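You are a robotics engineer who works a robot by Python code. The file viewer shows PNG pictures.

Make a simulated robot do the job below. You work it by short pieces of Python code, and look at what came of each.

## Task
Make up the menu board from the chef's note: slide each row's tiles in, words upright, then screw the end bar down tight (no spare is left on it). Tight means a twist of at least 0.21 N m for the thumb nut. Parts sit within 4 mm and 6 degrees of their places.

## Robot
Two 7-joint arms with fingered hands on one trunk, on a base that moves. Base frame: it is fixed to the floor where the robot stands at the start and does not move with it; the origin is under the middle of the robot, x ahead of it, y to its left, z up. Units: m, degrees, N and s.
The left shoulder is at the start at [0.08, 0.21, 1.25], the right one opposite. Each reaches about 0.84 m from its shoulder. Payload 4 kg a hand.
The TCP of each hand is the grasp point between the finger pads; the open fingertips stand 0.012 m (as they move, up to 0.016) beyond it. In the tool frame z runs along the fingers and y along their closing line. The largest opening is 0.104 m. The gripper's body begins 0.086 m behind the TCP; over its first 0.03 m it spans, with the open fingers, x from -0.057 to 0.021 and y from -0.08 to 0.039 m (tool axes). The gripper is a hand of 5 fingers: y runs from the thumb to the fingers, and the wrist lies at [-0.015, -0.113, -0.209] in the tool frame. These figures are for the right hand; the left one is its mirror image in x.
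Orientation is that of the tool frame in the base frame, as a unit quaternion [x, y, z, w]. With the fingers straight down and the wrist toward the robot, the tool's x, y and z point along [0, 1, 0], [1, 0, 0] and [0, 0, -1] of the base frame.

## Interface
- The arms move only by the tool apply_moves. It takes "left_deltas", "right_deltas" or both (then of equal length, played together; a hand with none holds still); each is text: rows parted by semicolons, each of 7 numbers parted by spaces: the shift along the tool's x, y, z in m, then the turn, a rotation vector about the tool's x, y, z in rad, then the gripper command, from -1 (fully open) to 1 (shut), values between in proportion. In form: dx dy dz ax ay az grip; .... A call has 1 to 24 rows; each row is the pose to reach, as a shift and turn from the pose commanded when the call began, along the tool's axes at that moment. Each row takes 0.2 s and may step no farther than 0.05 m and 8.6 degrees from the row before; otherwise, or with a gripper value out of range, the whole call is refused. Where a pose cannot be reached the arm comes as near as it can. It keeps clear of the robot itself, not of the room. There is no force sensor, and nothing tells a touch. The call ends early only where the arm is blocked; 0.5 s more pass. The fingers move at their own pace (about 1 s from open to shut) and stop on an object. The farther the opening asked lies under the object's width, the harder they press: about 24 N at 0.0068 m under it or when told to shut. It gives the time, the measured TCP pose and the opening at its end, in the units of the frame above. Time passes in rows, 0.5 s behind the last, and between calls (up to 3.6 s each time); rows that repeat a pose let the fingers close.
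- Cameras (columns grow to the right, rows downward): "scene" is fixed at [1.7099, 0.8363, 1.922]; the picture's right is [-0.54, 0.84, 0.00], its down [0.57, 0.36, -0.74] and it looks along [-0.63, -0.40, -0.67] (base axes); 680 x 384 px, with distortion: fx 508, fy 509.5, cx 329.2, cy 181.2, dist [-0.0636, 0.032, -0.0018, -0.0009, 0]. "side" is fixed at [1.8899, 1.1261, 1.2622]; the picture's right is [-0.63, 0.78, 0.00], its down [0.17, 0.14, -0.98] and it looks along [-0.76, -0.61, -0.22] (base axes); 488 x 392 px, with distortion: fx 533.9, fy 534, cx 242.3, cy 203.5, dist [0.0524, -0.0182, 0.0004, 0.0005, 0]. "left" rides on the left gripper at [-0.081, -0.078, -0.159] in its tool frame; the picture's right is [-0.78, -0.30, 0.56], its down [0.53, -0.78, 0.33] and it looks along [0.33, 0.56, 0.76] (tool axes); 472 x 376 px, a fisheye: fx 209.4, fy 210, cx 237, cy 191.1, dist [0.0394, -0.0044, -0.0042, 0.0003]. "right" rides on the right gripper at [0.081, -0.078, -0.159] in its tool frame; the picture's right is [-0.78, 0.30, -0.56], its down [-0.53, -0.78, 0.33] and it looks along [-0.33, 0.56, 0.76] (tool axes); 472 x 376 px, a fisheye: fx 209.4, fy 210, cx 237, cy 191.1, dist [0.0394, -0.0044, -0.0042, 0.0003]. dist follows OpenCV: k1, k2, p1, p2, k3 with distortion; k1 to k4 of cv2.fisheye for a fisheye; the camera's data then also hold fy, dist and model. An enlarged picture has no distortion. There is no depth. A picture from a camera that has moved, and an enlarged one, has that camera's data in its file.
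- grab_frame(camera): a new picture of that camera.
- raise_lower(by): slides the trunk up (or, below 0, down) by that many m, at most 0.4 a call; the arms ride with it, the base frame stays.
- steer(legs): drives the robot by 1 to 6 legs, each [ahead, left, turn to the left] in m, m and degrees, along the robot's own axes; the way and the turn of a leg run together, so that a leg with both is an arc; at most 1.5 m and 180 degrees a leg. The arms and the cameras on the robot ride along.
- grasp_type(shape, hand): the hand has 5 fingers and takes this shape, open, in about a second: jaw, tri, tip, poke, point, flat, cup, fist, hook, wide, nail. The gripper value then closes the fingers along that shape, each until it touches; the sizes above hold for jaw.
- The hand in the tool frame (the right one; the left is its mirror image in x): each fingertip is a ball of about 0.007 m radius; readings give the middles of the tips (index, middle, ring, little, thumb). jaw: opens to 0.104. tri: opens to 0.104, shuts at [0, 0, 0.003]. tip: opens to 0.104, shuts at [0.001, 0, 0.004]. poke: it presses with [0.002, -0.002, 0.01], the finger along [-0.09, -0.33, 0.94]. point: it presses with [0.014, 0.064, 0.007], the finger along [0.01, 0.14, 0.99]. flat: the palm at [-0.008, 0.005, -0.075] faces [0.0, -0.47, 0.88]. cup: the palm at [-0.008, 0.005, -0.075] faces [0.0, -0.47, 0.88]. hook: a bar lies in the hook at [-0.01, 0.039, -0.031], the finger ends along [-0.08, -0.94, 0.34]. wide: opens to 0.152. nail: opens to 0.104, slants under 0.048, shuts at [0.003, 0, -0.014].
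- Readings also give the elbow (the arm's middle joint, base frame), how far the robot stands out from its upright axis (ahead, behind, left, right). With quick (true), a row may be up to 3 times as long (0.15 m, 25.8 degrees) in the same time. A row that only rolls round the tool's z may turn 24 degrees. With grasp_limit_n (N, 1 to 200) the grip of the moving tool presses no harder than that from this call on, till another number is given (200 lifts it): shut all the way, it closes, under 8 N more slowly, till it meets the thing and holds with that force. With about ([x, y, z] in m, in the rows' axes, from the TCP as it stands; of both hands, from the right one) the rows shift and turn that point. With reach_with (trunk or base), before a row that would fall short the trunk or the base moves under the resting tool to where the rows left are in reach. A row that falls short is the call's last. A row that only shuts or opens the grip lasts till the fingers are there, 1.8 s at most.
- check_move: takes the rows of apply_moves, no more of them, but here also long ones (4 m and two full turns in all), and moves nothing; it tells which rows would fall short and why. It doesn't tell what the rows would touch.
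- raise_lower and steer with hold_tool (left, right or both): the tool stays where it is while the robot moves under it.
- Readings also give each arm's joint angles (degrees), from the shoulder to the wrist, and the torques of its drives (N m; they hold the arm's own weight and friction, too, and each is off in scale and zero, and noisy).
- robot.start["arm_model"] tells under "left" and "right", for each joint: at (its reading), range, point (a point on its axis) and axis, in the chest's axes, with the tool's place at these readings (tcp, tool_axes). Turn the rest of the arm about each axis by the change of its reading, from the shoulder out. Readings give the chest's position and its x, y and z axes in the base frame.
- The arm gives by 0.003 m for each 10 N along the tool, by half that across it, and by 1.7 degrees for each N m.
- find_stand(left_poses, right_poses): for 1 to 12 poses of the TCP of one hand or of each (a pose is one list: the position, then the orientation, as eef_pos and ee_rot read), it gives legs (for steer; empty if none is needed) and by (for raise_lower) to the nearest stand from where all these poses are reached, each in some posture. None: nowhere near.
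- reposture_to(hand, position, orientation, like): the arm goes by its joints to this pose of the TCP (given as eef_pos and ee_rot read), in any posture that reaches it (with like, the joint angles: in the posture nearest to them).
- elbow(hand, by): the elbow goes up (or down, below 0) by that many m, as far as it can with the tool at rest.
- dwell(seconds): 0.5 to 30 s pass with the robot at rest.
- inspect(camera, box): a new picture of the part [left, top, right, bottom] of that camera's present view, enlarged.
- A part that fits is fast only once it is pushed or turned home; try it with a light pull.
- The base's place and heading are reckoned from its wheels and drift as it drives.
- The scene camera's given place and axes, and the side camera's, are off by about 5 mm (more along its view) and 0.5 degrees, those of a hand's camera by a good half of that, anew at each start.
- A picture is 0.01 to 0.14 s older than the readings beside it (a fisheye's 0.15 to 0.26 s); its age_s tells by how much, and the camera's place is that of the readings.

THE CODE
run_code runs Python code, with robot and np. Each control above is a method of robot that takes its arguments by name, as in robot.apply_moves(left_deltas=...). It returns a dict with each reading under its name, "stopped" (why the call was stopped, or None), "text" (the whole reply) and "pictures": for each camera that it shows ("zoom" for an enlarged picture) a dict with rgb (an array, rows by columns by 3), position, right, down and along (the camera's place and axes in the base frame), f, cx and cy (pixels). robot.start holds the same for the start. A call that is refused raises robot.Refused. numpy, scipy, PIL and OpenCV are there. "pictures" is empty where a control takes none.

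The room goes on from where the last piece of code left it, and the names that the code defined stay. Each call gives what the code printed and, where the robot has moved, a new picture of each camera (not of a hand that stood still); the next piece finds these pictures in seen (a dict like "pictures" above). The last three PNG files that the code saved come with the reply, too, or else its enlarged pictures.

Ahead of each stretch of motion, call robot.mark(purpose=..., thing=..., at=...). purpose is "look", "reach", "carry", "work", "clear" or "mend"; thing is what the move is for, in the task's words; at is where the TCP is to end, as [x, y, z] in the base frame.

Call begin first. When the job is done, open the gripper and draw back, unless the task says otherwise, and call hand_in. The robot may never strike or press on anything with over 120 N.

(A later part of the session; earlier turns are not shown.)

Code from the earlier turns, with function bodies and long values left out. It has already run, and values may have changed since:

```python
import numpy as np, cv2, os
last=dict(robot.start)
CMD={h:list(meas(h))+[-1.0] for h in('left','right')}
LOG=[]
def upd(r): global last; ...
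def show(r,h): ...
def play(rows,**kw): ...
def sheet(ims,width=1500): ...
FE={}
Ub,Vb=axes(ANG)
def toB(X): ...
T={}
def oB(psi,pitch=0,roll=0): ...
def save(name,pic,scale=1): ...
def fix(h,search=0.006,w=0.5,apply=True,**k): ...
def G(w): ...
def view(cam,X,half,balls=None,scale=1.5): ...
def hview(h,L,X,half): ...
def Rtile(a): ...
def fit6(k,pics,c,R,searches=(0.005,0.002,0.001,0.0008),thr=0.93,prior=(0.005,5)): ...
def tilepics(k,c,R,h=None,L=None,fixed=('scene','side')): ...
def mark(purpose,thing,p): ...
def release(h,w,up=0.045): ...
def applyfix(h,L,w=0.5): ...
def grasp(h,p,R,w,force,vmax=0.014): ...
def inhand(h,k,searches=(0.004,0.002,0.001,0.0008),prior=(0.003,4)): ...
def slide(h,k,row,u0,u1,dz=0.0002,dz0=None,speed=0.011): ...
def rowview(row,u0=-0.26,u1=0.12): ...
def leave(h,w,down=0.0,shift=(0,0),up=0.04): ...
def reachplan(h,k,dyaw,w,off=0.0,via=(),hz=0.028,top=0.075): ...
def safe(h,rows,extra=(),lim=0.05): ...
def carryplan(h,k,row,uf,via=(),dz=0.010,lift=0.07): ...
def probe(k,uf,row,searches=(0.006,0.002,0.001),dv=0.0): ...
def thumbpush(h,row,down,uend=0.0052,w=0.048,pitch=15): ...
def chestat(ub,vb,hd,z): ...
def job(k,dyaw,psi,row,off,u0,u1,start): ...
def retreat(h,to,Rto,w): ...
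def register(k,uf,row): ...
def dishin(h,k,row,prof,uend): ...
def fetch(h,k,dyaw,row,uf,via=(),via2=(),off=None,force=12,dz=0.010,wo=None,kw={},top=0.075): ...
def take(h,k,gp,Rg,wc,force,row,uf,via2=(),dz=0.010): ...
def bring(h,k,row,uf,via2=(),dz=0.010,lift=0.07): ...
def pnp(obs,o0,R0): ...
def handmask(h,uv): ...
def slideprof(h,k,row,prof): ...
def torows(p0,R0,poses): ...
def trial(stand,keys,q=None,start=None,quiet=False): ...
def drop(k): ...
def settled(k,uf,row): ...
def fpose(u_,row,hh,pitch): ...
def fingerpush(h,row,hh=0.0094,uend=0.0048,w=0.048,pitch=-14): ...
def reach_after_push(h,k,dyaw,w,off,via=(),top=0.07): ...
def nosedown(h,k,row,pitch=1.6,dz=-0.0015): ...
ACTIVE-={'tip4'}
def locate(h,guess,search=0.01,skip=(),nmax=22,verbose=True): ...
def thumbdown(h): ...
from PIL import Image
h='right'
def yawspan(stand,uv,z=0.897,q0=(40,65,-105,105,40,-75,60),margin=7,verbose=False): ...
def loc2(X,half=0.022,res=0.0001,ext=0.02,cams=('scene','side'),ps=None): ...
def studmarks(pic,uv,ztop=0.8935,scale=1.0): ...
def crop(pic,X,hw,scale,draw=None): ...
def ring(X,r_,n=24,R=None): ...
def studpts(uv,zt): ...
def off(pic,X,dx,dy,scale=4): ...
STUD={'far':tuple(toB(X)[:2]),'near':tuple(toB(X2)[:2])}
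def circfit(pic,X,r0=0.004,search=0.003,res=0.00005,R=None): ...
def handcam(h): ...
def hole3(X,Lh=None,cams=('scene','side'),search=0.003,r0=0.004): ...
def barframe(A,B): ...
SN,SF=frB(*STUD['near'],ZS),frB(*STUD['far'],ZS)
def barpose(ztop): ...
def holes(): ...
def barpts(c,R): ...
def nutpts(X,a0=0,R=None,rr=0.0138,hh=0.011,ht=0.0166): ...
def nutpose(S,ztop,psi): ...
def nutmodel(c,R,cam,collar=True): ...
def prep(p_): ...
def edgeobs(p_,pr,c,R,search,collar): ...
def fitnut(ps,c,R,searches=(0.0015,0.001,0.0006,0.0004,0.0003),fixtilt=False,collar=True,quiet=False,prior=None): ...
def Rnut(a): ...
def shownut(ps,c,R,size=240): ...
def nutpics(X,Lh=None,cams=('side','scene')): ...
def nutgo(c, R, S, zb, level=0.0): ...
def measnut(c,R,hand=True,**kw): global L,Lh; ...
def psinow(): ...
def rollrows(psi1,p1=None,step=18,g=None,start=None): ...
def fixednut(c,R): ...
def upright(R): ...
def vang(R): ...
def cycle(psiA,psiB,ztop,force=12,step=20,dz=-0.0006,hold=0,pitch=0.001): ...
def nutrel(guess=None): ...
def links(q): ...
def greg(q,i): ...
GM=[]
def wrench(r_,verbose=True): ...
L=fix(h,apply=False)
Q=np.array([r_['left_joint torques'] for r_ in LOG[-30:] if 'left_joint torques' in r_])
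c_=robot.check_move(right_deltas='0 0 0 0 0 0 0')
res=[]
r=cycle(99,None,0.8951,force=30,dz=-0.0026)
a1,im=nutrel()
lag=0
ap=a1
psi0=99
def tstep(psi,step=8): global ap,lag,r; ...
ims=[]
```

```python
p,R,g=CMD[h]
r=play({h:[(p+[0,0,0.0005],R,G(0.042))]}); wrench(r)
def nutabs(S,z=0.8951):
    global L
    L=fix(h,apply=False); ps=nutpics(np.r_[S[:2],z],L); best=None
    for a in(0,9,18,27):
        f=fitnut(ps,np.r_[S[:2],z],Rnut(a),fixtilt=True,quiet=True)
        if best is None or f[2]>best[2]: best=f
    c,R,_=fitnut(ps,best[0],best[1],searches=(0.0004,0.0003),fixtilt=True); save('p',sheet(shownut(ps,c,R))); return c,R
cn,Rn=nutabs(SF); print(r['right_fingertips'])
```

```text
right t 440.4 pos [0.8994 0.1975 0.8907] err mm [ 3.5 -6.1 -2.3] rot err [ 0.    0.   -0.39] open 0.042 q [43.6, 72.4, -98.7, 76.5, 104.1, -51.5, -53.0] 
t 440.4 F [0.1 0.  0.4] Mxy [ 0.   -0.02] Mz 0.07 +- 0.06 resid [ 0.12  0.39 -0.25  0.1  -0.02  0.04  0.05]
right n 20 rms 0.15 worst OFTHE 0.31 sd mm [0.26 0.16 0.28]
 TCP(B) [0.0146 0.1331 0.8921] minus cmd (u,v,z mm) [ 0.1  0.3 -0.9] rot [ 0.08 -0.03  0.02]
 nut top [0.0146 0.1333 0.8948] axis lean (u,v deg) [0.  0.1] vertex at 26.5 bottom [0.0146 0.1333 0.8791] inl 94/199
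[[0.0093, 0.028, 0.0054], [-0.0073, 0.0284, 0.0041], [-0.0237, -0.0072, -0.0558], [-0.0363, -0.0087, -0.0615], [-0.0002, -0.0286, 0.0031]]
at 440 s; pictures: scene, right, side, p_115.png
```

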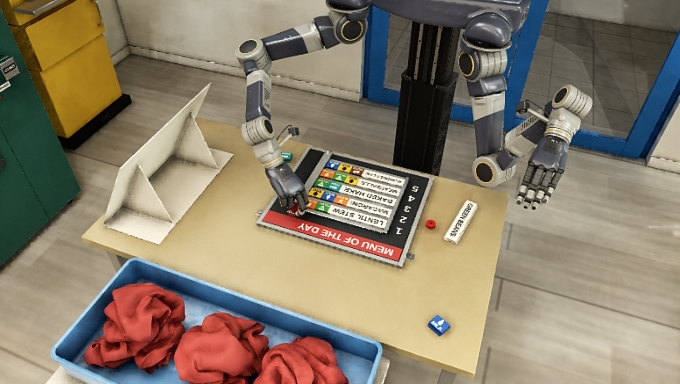

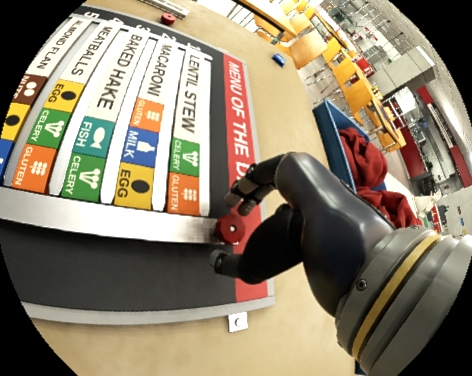

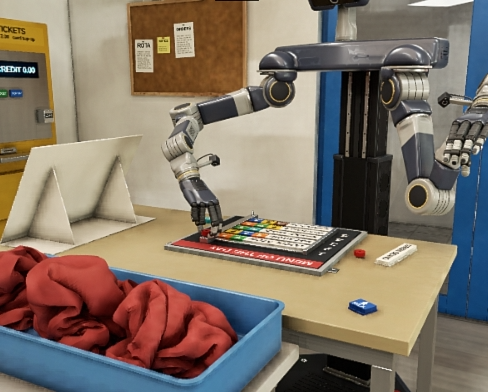

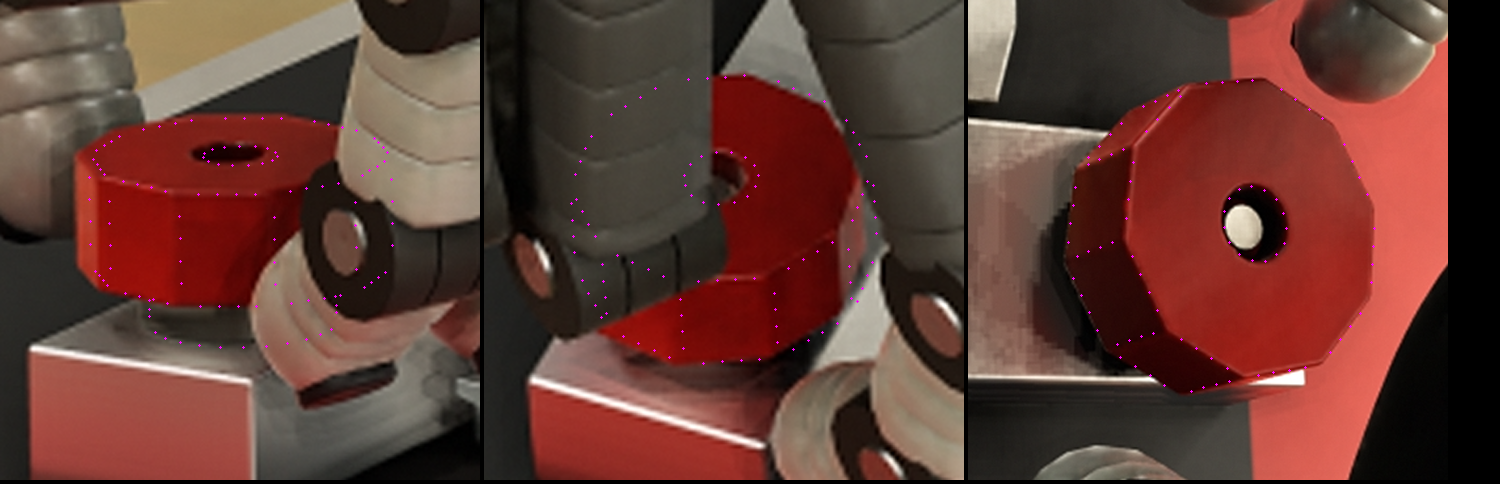

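```python
for k_ in ['LENTIL','FLAN','NUTS','MEAT','BEANS','MILKa','FISHb']:
    c6,R6=T[k_][0],Rtile(T[k_][1]); f=fit6(k_,tilepics(k_,c6,R6),c6,R6,searches=(0.003,0.001,0.0008),thr=0.9,prior=(0.006,3))
    if f: d=f[0]-c6; print('   ',k_,'moved (u,v,z mm)',(np.array([d@Ub,d@Vb,d[2]])*1000).round(2))
a=robot.grab_frame(camera='scene')['pictures']['scene']
save('s',np.array(Image.fromarray(a['rgb']).resize((1360,768),Image.LANCZOS)))
```

```text
fit LENTIL blocks [138, 138] med 0.05 sd [0.03 0.02 0.02] [0.03 0.09 0.03]
    LENTIL moved (u,v,z mm) [1.16 0.92 0.09]
 fit FLAN blocks [114, 114] med 0.06 sd [0.03 0.02 0.02] [0.03 0.11 0.04]
    FLAN moved (u,v,z mm) [0.84 1.06 0.11]
 fit NUTS blocks [28, 28] med 0.02 sd [0.07 0.04 0.04] [0.17 0.22 0.17]
    NUTS moved (u,v,z mm) [ 0.9   0.95 -0.05]
 fit MEAT blocks [114, 114] med 0.06 sd [0.03 0.02 0.02] [0.03 0.11 0.04]
    MEAT moved (u,v,z mm) [0.93 0.91 0.02]
 fit BEANS blocks [148, 148] med 0.04 sd [0.03 0.01 0.02] [0.09 0.01 0.01]
    BEANS moved (u,v,z mm) [-0.09 -0.33 -0.18]
 fit MILKa blocks [20, 20] med 0.02 sd [0.06 0.03 0.06] [0.28 0.3  0.2 ]
    MILKa moved (u,v,z mm) [-0.11  0.13  0.04]
 fit FISHb blocks [23, 5] med 0.05 sd [0.13 0.1  0.11] [0.31 0.39 0.26]
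    FISHb moved (u,v,z mm) [-0.16  0.03 -0.08]
at 440 s; pictures: s_116.png
```

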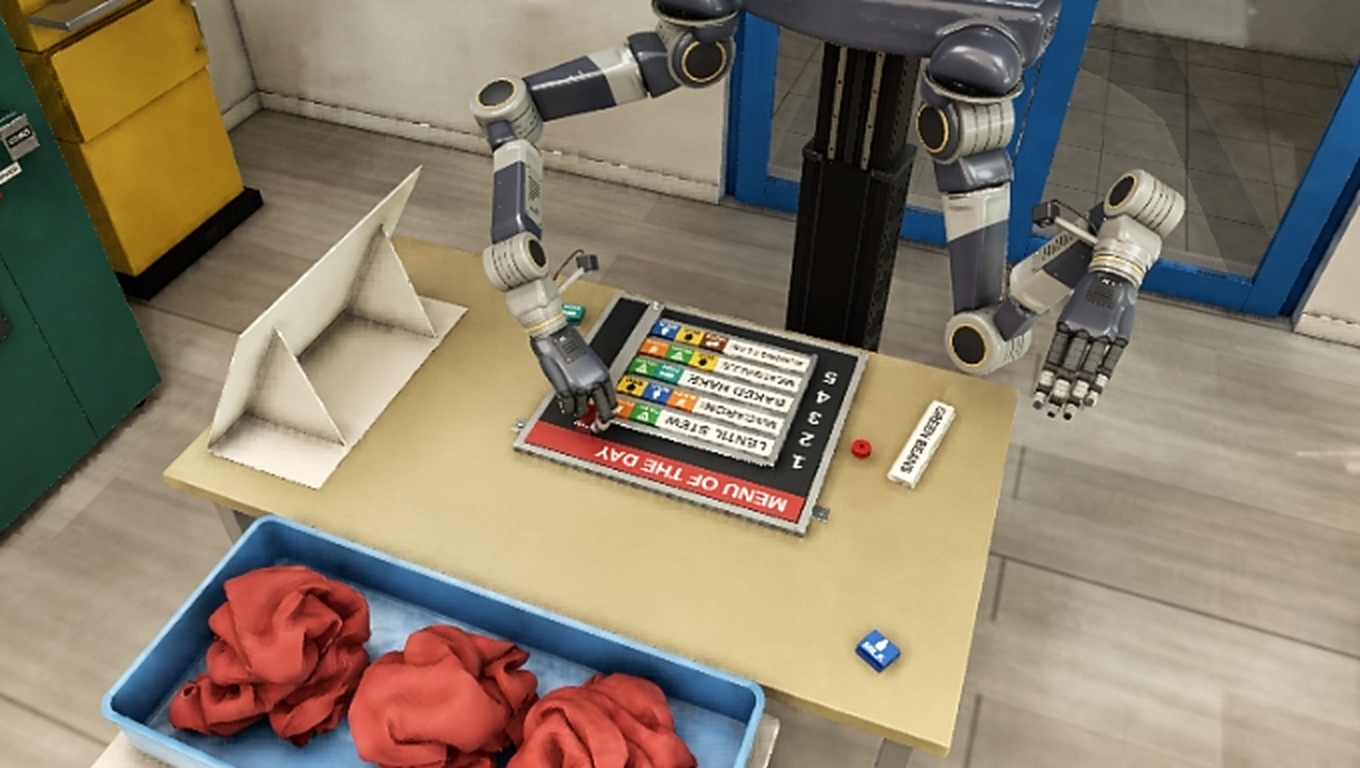

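```python
OFFB={'BEANS','BEANS_f','BEANS_m','BEANS_r','MILKa','FISHb'}
ONB=[k_ for k_ in T if k_ not in('BEANS','MILKa','FISHb','BAR','N5','EGGb','MILKb')]
def reboard(keys=('LENTIL','MAC','HAKE','MEAT','FLAN','NUTS','GLUb','GLUc')):
    global SF,SN,STUD
    P=[];Q=[]
    import io,contextlib
    for k_ in keys:
        c6,R6=T[k_][0],Rtile(T[k_][1])
        with contextlib.redirect_stdout(io.StringIO()): f=fit6(k_,tilepics(k_,c6,R6),c6,R6,searches=(0.003,0.001,0.0008),thr=0.9,prior=(0.006,3))
        if f and abs(f[0][2]-c6[2])<0.0005: P.append(c6[:2]); Q.append(f[0][:2])
    P=np.array(P);Q=np.array(Q); pc,qc=P.mean(0),Q.mean(0); a_,b_=P-pc,Q-qc; th=np.arctan2((a_[:,0]*b_[:,1]-a_[:,1]*b_[:,0]).sum(),(a_*b_).sum()); Rm=np.array([[np.cos(th),-np.sin(th)],[np.sin(th),np.cos(th)]])
    tf=lambda X:np.r_[Rm@(X[:2]-pc)+qc,X[2]]
    print('n',len(P),'turn %.3f'%np.degrees(th),'resid mm',(np.linalg.norm((a_@Rm.T)-b_,axis=1)*1000).round(2))
    for k_ in ONB: T[k_]=[tf(T[k_][0]),T[k_][1]+np.degrees(th)]
    for n_ in ACTIVE-OFFB: FE[n_].update(c=tf(FE[n_]['c']),a=FE[n_]['a']+np.degrees(th))
    SF,SN=tf(SF),tf(SN); STUD={'far':tuple(toB(SF)[:2]),'near':tuple(toB(SN)[:2])}; print(np.round(STUD['far'],5),np.round(STUD['near'],5))
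reboard()
cn,Rn=nutabs(SF)
```

```text
n 8 turn -0.096 resid mm [0.03 0.02 0.08 0.07 0.1  0.12 0.06 0.16]
[0.016  0.1335] [ 0.0154 -0.1318]
right n 20 rms 0.14 worst MEAT_r 0.28 sd mm [0.26 0.16 0.27]
 TCP(B) [0.0158 0.1338 0.8921] minus cmd (u,v,z mm) [ 1.4  1.  -0.9] rot [ 0.07 -0.02 -0.07]
 nut top [0.0157 0.1338 0.8949] axis lean (u,v deg) [-0.   0.1] vertex at 28.2 bottom [0.0157 0.1338 0.8792] inl 163/231
at 440 s; pictures: p_117.png
```

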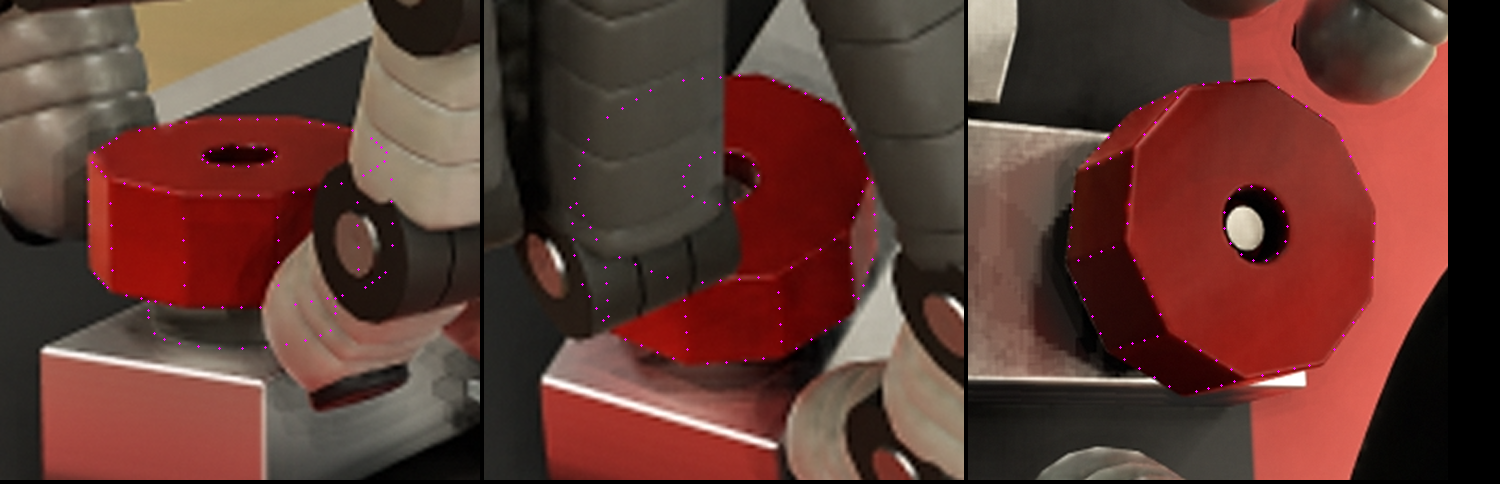

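```python
CMD[h][0]=L['p'].copy()
mark('work','tighten the first thumb nut',CMD[h][0])
p,R,g=CMD[h]; pa=np.r_[cn[:2],cn[2]-0.0025]; psi0=111.5
rows=rollrows(psi0,pa,step=20); rows+=[rows[-1],(pa,oB(psi0),1.0)]
r=play({h:rows},grasp_limit_n=40)
a1,im=nutrel(); wrench(r); ims=[im]; lag=0; ap=a1
save('p',sheet(ims+[view('side',np.r_[SF[:2],0.892],0.03)['rgb']]))
```

```text
right t 443.1 pos [0.8984 0.1989 0.8911] err mm [ 1.3 -3.6 -1.3] rot err [ 0.16  0.28 -0.61] open 0.0179 q [25.7, 73.2, -91.4, 49.7, 115.1, -84.5, -102.5] 
  psi 111.5 nut-in-hand angle 23.7 (inl 74) pos in tool [ 0.2 -3.  -2.8] tq [-0.58, 14.59, 4.59, 1.91, 1.05, -0.08, 0.09] tips [[0.0091, 0.0138, 0.0044], [-0.009, 0.0142, 0.0046]] [0.0008, -0.0205, 0.003]
t 443.1 F [-0.1  0.3 -0.4] Mxy [-0.01  0.01] Mz -0.01 +- 0.06 resid [-0.33 -0.04  0.2  -0.03  0.13 -0.03 -0.  ]
at 443 s; pictures: scene, right, side, p_118.png
```

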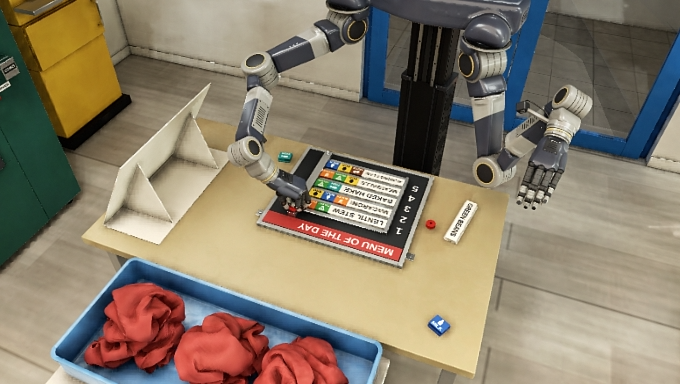

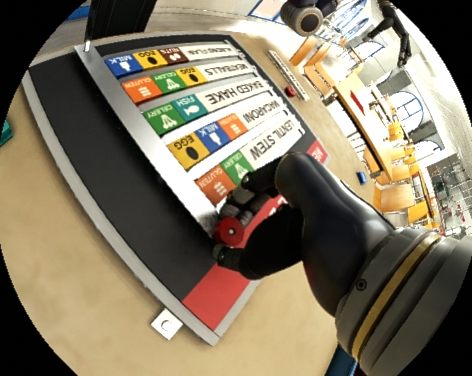

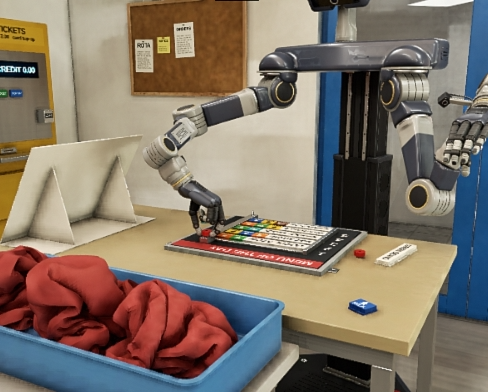

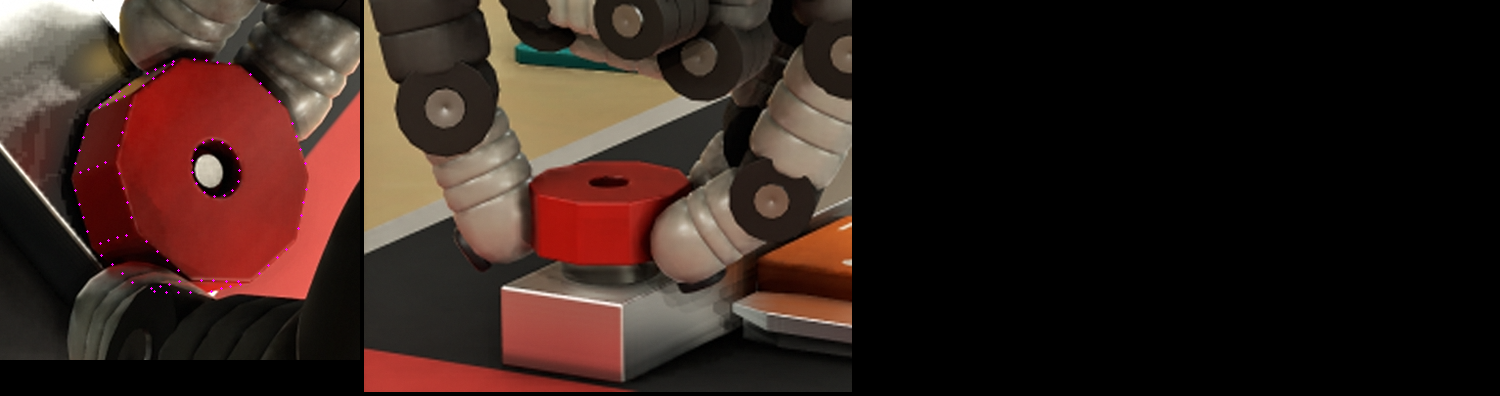

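```python
p,R,g=CMD[h]; o_=np.array([0.0002,-0.0025,0]); c_=p+R.apply(o_)
rows=[(c_-oB(x_).apply(o_),oB(x_),g) for x_ in(psi0-14,psi0-28,psi0-42)]
r=play({h:rows}); a,im=nutrel(); w=wrench(r)
L=fix(h,apply=False); ps=nutpics(cn,L)
f=fitnut(ps[:2],cn,Rnut(psinow()+a),fixtilt=True)
save('p',sheet([im]+shownut(ps[:2],f[0],f[1])))
```

```text
right t 444.2 pos [0.8996 0.201  0.8892] err mm [ 0.7 -1.7 -3.2] rot err [ 0.56 -0.16  0.19] open 0.0124 q [42.2, 71.5, -96.6, 73.7, 106.2, -55.5, -59.8] 
  psi 69.5 nut-in-hand angle 26.7 (inl 64) pos in tool [-0.3 -2.2 -3.2] tq [0.29, 13.51, 6.56, 1.73, 0.64, 1.04, 0.21] tips [[0.0103, 0.0119, 0.0043], [-0.0052, 0.0143, 0.0039]] [-0.0105, -0.0168, 0.002]
t 444.2 F [-1.6 -0.5 -1.6] Mxy [-0.01  0.02] Mz 0.20 +- 0.06 resid [ 0.57  1.09  0.89 -0.74 -0.03  0.43  0.12]
right n 20 rms 0.12 worst MAC_f 0.2 sd mm [0.24 0.15 0.29]
 TCP(B) [0.0137 0.1341 0.892 ] minus cmd (u,v,z mm) [-2.2 -1.6 -0.4] rot [0.05 0.36 1.96]
 nut top [0.0153 0.1341 0.895 ] axis lean (u,v deg) [0.  0.1] vertex at 24.9 bottom [0.0153 0.1341 0.8793] inl 81/125
at 444 s; pictures: scene, right, side, p_119.png
```

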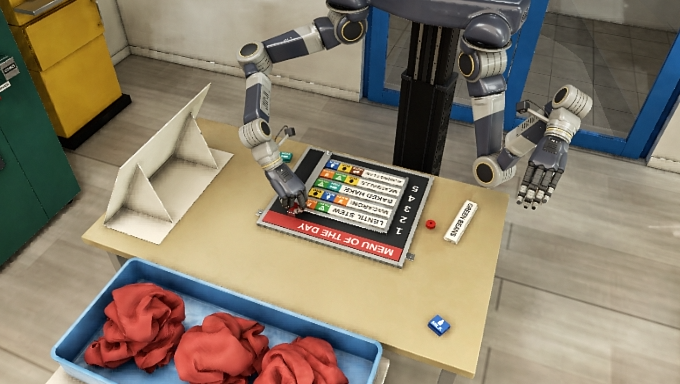

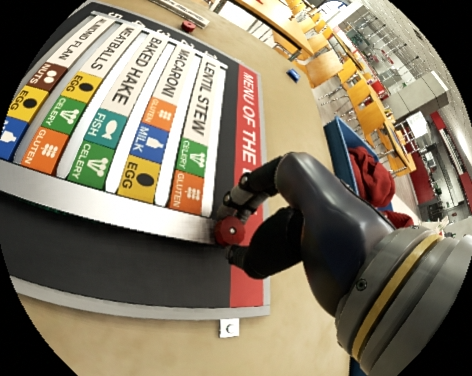

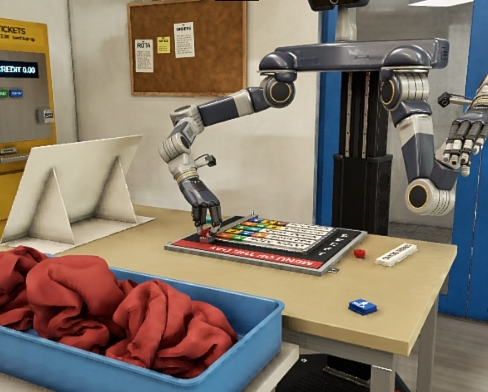

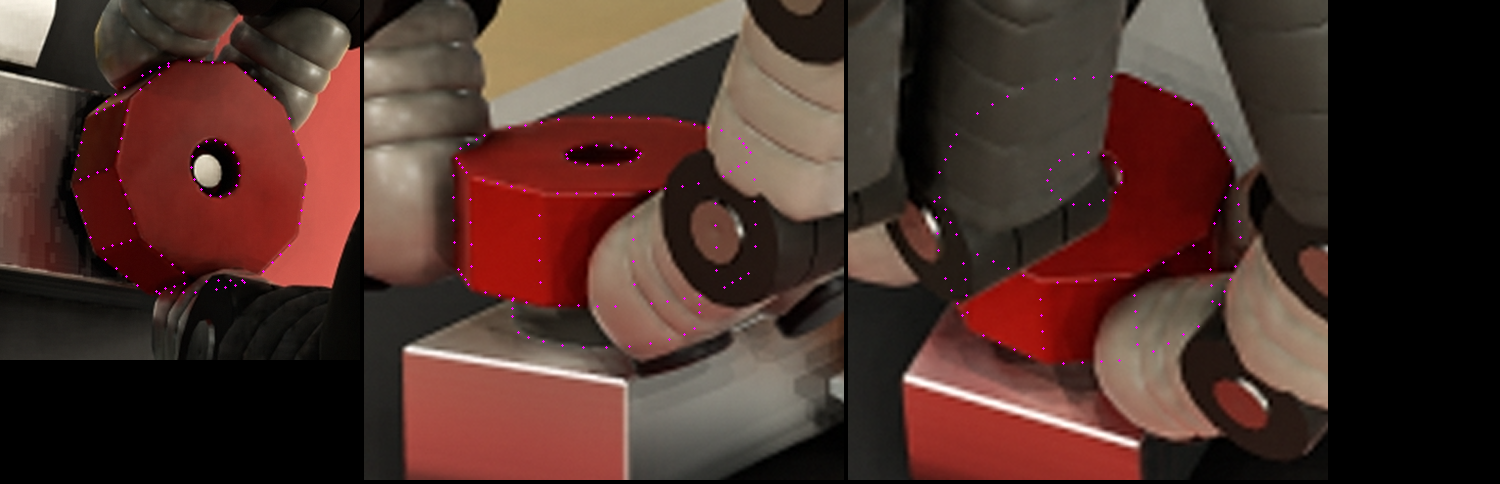

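```python
p,R,g=CMD[h]
r=play({h:[(p,R,G(0.042))]})
reboard(); cn,Rn=nutabs(SF); print(r['right_fingertips'])
```

```text
right t 445.7 pos [0.9006 0.1986 0.8907] err mm [ 1.7 -4.1 -1.7] rot err [ 0.46 -0.04 -0.28] open 0.0414 q [42.4, 71.7, -96.6, 73.9, 106.1, -55.4, -59.1] 
n 8 turn -0.000 resid mm [0.11 0.06 0.16 0.07 0.16 0.16 0.1  0.13]
[0.016  0.1335] [ 0.0154 -0.1318]
right n 20 rms 0.13 worst MEAT_r 0.25 sd mm [0.24 0.15 0.29]
 TCP(B) [0.0143 0.1344 0.8934] minus cmd (u,v,z mm) [-1.5 -1.2  1. ] rot [0.16 0.39 0.03]
 nut top [0.0156 0.1339 0.8949] axis lean (u,v deg) [-0.   0.1] vertex at 26.4 bottom [0.0157 0.1339 0.8792] inl 163/237
[[0.0086, 0.0282, 0.0044], [-0.0092, 0.0278, 0.0037], [-0.0246, -0.0074, -0.0572], [-0.036, -0.0067, -0.0636], [-0.001, -0.0281, 0.0029]]
at 446 s; pictures: scene, right, side, p_120.png
```

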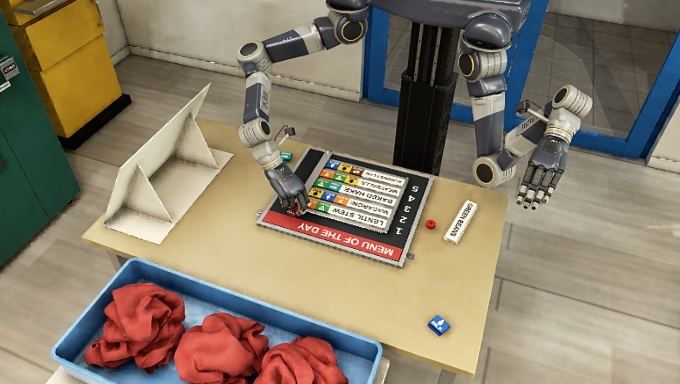

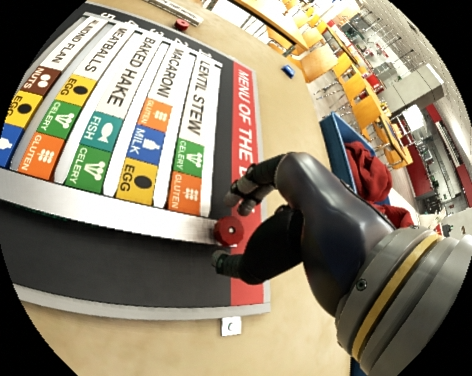

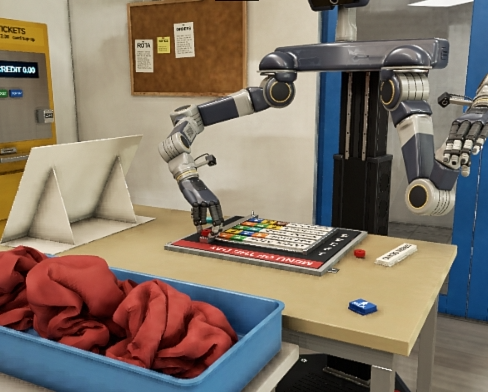

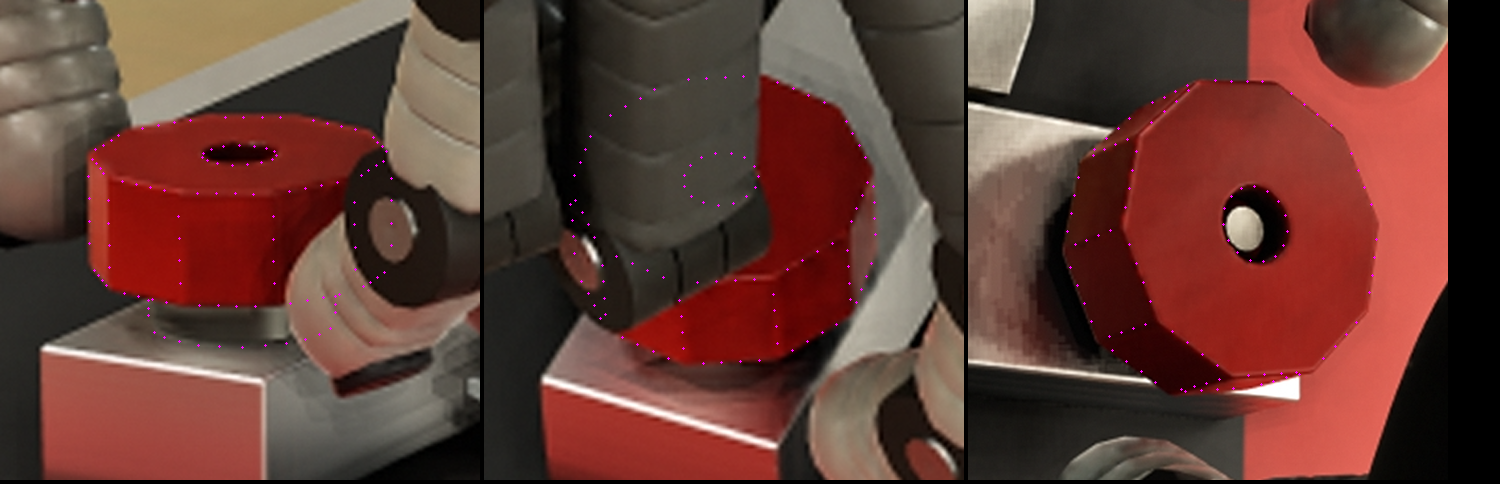

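```python
CMD[h][0]=L['p'].copy()
r=upd(robot.grasp_type(shape='jaw',hand='right')); CMD[h][2]=-1.0; show(r,h); print(r['right_fingertips'])
psi0=116.4; o_=np.array([-0.0045,-0.0005,0]); pa=np.r_[cn[:2],cn[2]-0.0022]-oB(psi0).apply(o_)
rows=rollrows(psi0,pa,step=18); gs=np.linspace(-1,G(0.040),len(rows)+1)[1:]; rows=[(p_,R_,float(g_)) for (p_,R_,_),g_ in zip(rows,gs)]
r=play({h:rows+[rows[-1]]*2}); print(r['right_fingertips'])
L=fix(h,apply=False); print('nut in tool',L['Rt'].inv().apply(cn-L['p'])*1000)
a1,im=nutrel()
save('p',sheet([im,view('side',np.r_[SF[:2],0.895],0.045)['rgb'],view('scene',np.r_[SF[:2],0.895],0.06)['rgb']]))
```

```text
right t 446.6 pos [0.899  0.199  0.8897] err mm [ 1.6 -5.  -3.7] rot err [ 0.46 -0.04 -0.28] open 0.0987 q [42.4, 71.6, -96.6, 73.8, 106.1, -55.4, -59.3] 
[[0.0072, 0.0573, 0.0031], [-0.0101, 0.0574, 0.0043], [-0.0284, 0.0531, 0.0019], [-0.0435, 0.0488, -0.015], [-0.0003, -0.0586, 0.0021]]
right t 448.3 pos [0.8957 0.1956 0.8898] err mm [ 2.4 -4.7 -2.9] rot err [ 0.43  0.15 -0.25] open 0.0366 q [24.3, 73.1, -91.2, 47.5, 114.6, -87.6, -107.4] 
[[0.0064, 0.0259, 0.0039], [-0.0114, 0.0266, 0.0031], [-0.027, 0.0269, 0.0008], [-0.0429, 0.0304, -0.0122], [0.0002, -0.0259, 0.0031]]
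right n 18 rms 0.14 worst NUTS 0.22 sd mm [0.32 0.23 0.43]
 TCP(B) [0.0174 0.1295 0.8926] minus cmd (u,v,z mm) [ 0.2 -0.1 -0.1] rot [-0.06  0.48  0.08]
nut in tool [-4.7186 -0.3773 -2.3338]
  psi 116.4 nut-in-hand angle 27.8 (inl 19) pos in tool [ 1.9 -4.  -6.7] tq [-0.08, 14.87, 4.1, 2.06, 0.87, -0.03, 0.16] tips [[0.0064, 0.0259, 0.0039], [-0.0114, 0.0266, 0.0031]] [0.0002, -0.0259, 0.0031]
at 448 s; pictures: scene, right, side, p_121.png
```

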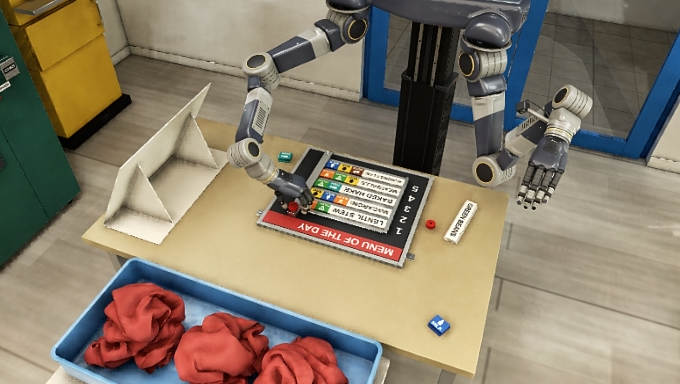

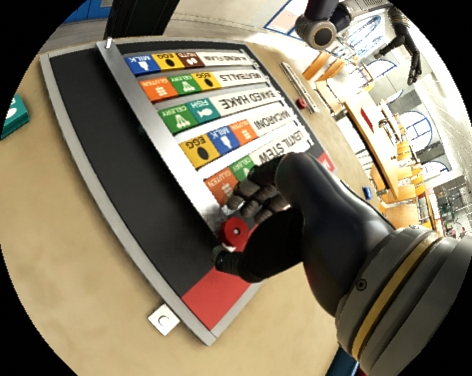

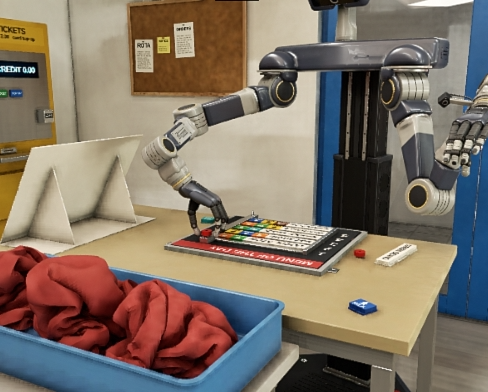

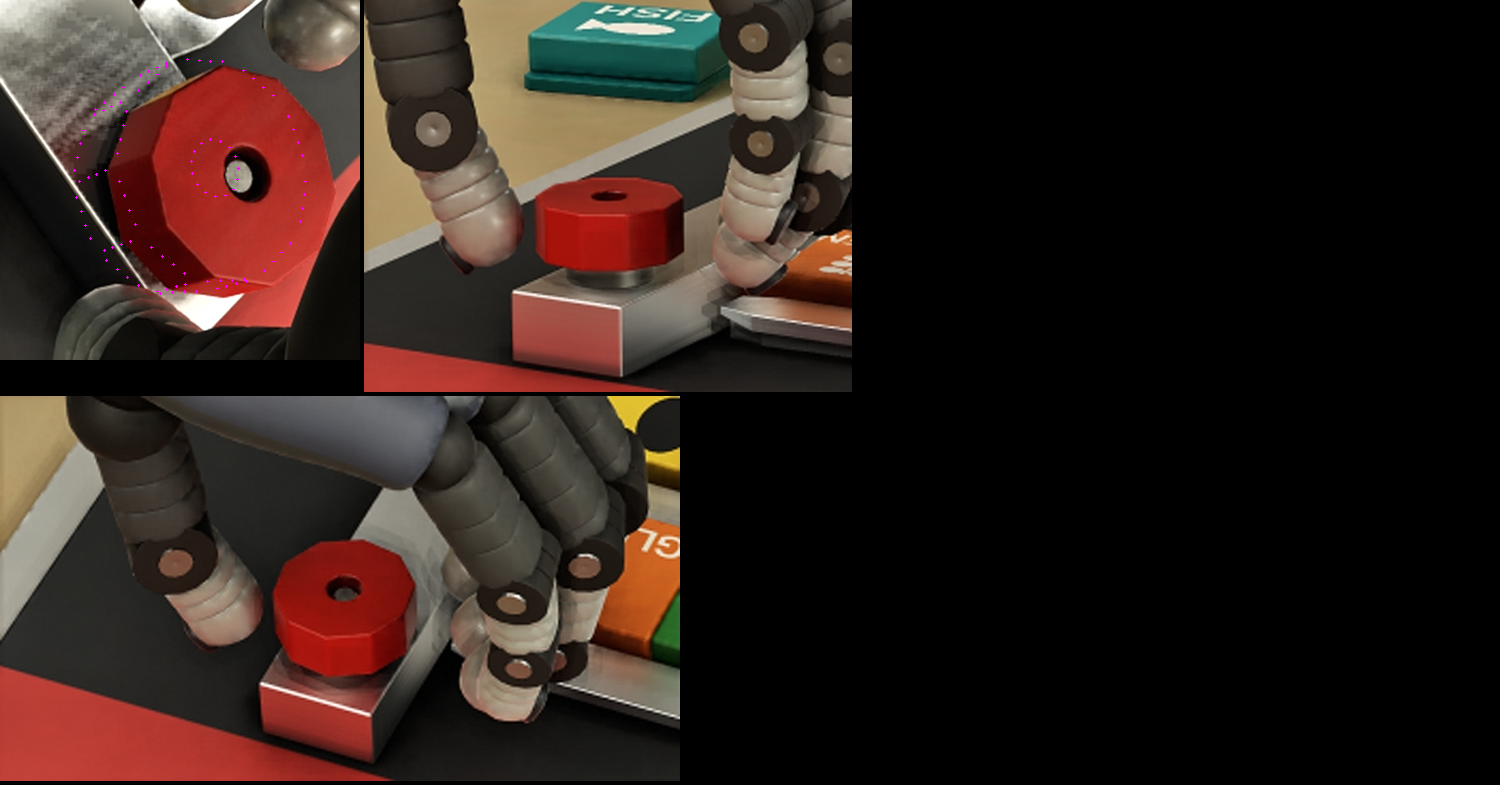

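```python
def nutrel(off=(0,0,-0.002),guess=None):
    Lh=handcam(h); c=CMD[h][0]+CMD[h][1].apply(off); p_=hview(h,Lh,c-[0,0,0.004],30); ps_=psinow(); best=None
    for dx in (0,-0.0025,0.0025):
        for a in [0,9,18,27]:
            c2,R2,n=fitnut([p_],c+CMD[h][1].apply([dx,0,0]),Rnut(ps_+a),searches=(0.002,0.001,0.0006,0.0003),fixtilt=True,quiet=True)
            if best is None or n>best[2]: best=(c2,R2,n)
        if best[2]>50: break
    c2,R2,n=best; a=(vang(R2)-ps_)%36
    print('  psi %.1f nut-in-hand angle %.1f (inl %d)'%(ps_,a,n),'pos in tool',(CMD[h][1].inv().apply(c2-CMD[h][0])*1000).round(1),'tips',last['right_fingertips'][:3],last['right_fingertips'][4])
    return a,shownut([p_],c2,R2,180)[0]
p,R,g=CMD[h]
r=play({h:[(p,R,1.0)]},grasp_limit_n=40); wrench(r)
OFFN=np.array([-0.0047,-0.0004,-0.0023]); a1,im=nutrel(OFFN)
save('p',sheet([im,view('side',np.r_[SF[:2],0.895],0.045)['rgb'],view('scene',np.r_[SF[:2],0.895],0.06)['rgb']]))
```

```text
right t 449.6 pos [0.8957 0.1955 0.8897] err mm [ 2.4 -4.8 -3. ] rot err [ 0.51  0.29 -0.47] open 0.0182 q [24.2, 73.0, -91.2, 47.3, 114.7, -87.6, -107.4] 
t 449.6 F [-0.8 -0.1  0.6] Mxy [0.03 0.01] Mz -0.06 +- 0.06 resid [-0.17  0.14 -0.02  0.2  -0.1   0.18 -0.07]
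  psi 116.4 nut-in-hand angle 17.8 (inl 59) pos in tool [-3.9 -0.7 -3.7] tips [[0.0058, 0.0143, 0.0043], [-0.0111, 0.0167, 0.0044], [-0.0273, 0.0073, 0.0006]] [0.0001, -0.0188, 0.0025]
at 450 s; pictures: scene, right, side, p_122.png
```

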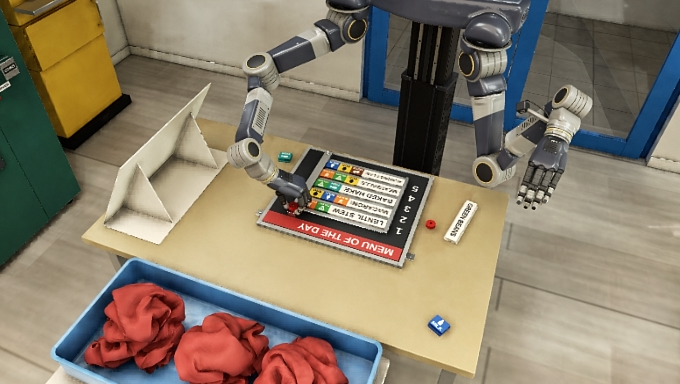

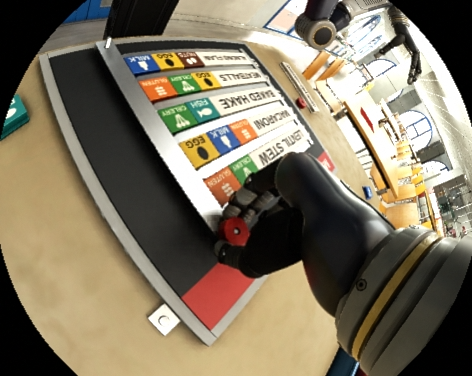

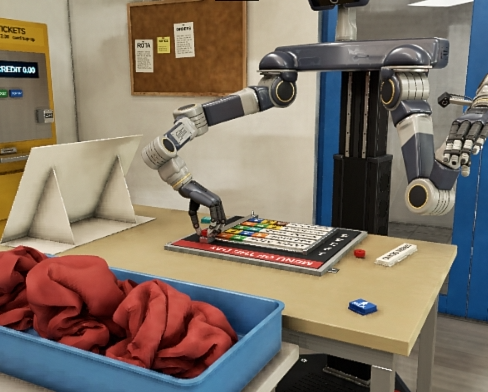

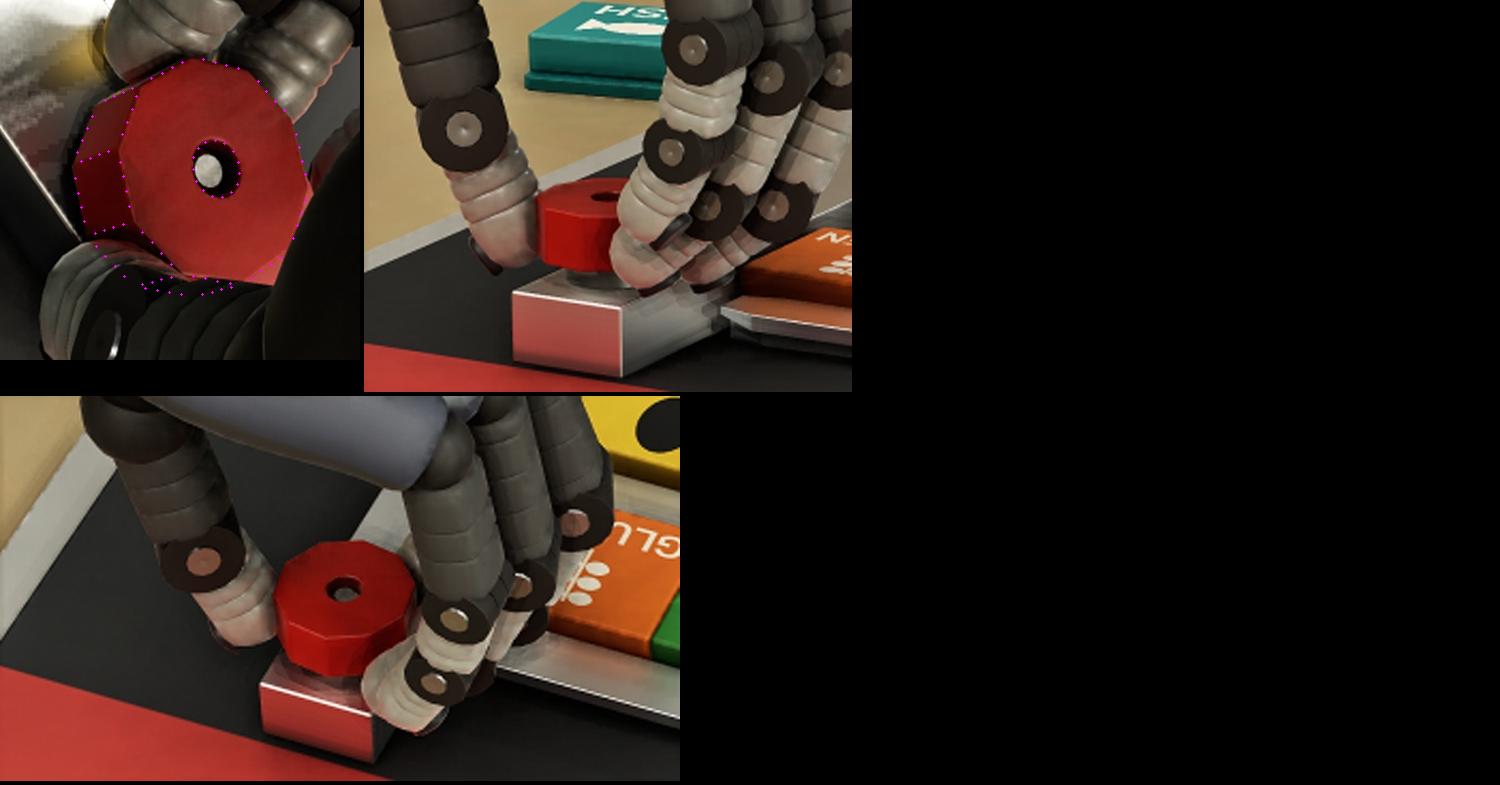

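```python
def twist(D,n,o_=np.array([-0.0045,-0.0005,0]),shift=0.0):
    global r,lag,ap
    p,R,g=CMD[h]; ps_=psinow(); c_=p+R.apply(o_)
    rows=[(c_-oB(ps_-D*t).apply(o_-[shift*t,0,0]),oB(ps_-D*t),g) for t in np.arange(1,n+1)/n]
    r=play({h:rows}); a,im=nutrel(OFFN); w=wrench(r); ims.append(im)
    lag+=(a-ap+4)%36-4; ap=a; print('   lag',round(lag,1),'nut turned',round(psi0-psinow()-lag,1)); return w
ims=[]; lag=0; ap=a1
w=twist(26,2)
save('p',sheet(ims+[view('side',np.r_[SF[:2],0.895],0.045)['rgb']]))
```

```text
right t 450.5 pos [0.8922 0.1954 0.8895] err mm [-0.5 -6.8 -3.2] rot err [ 0.08  0.35 -0.17] open 0.0149 q [35.6, 71.8, -93.6, 63.0, 112.8, -70.3, -82.1] 
  psi 90.4 nut-in-hand angle 5.3 (inl 55) pos in tool [-6.5 -0.2 -4.2] tips [[0.0067, 0.011, 0.0046], [-0.0112, 0.0176, 0.0047], [-0.0273, 0.0073, 0.0006]] [-0.0027, -0.0184, 0.0025]
t 450.5 F [-6.6  2.1  0.2] Mxy [ 0.02 -0.04] Mz 0.21 +- 0.06 resid [-0.3   1.49  1.66 -0.11  0.1   1.82 -0.06]
   lag 23.6 nut turned 2.4
at 451 s; pictures: scene, right, side, p_123.png
```

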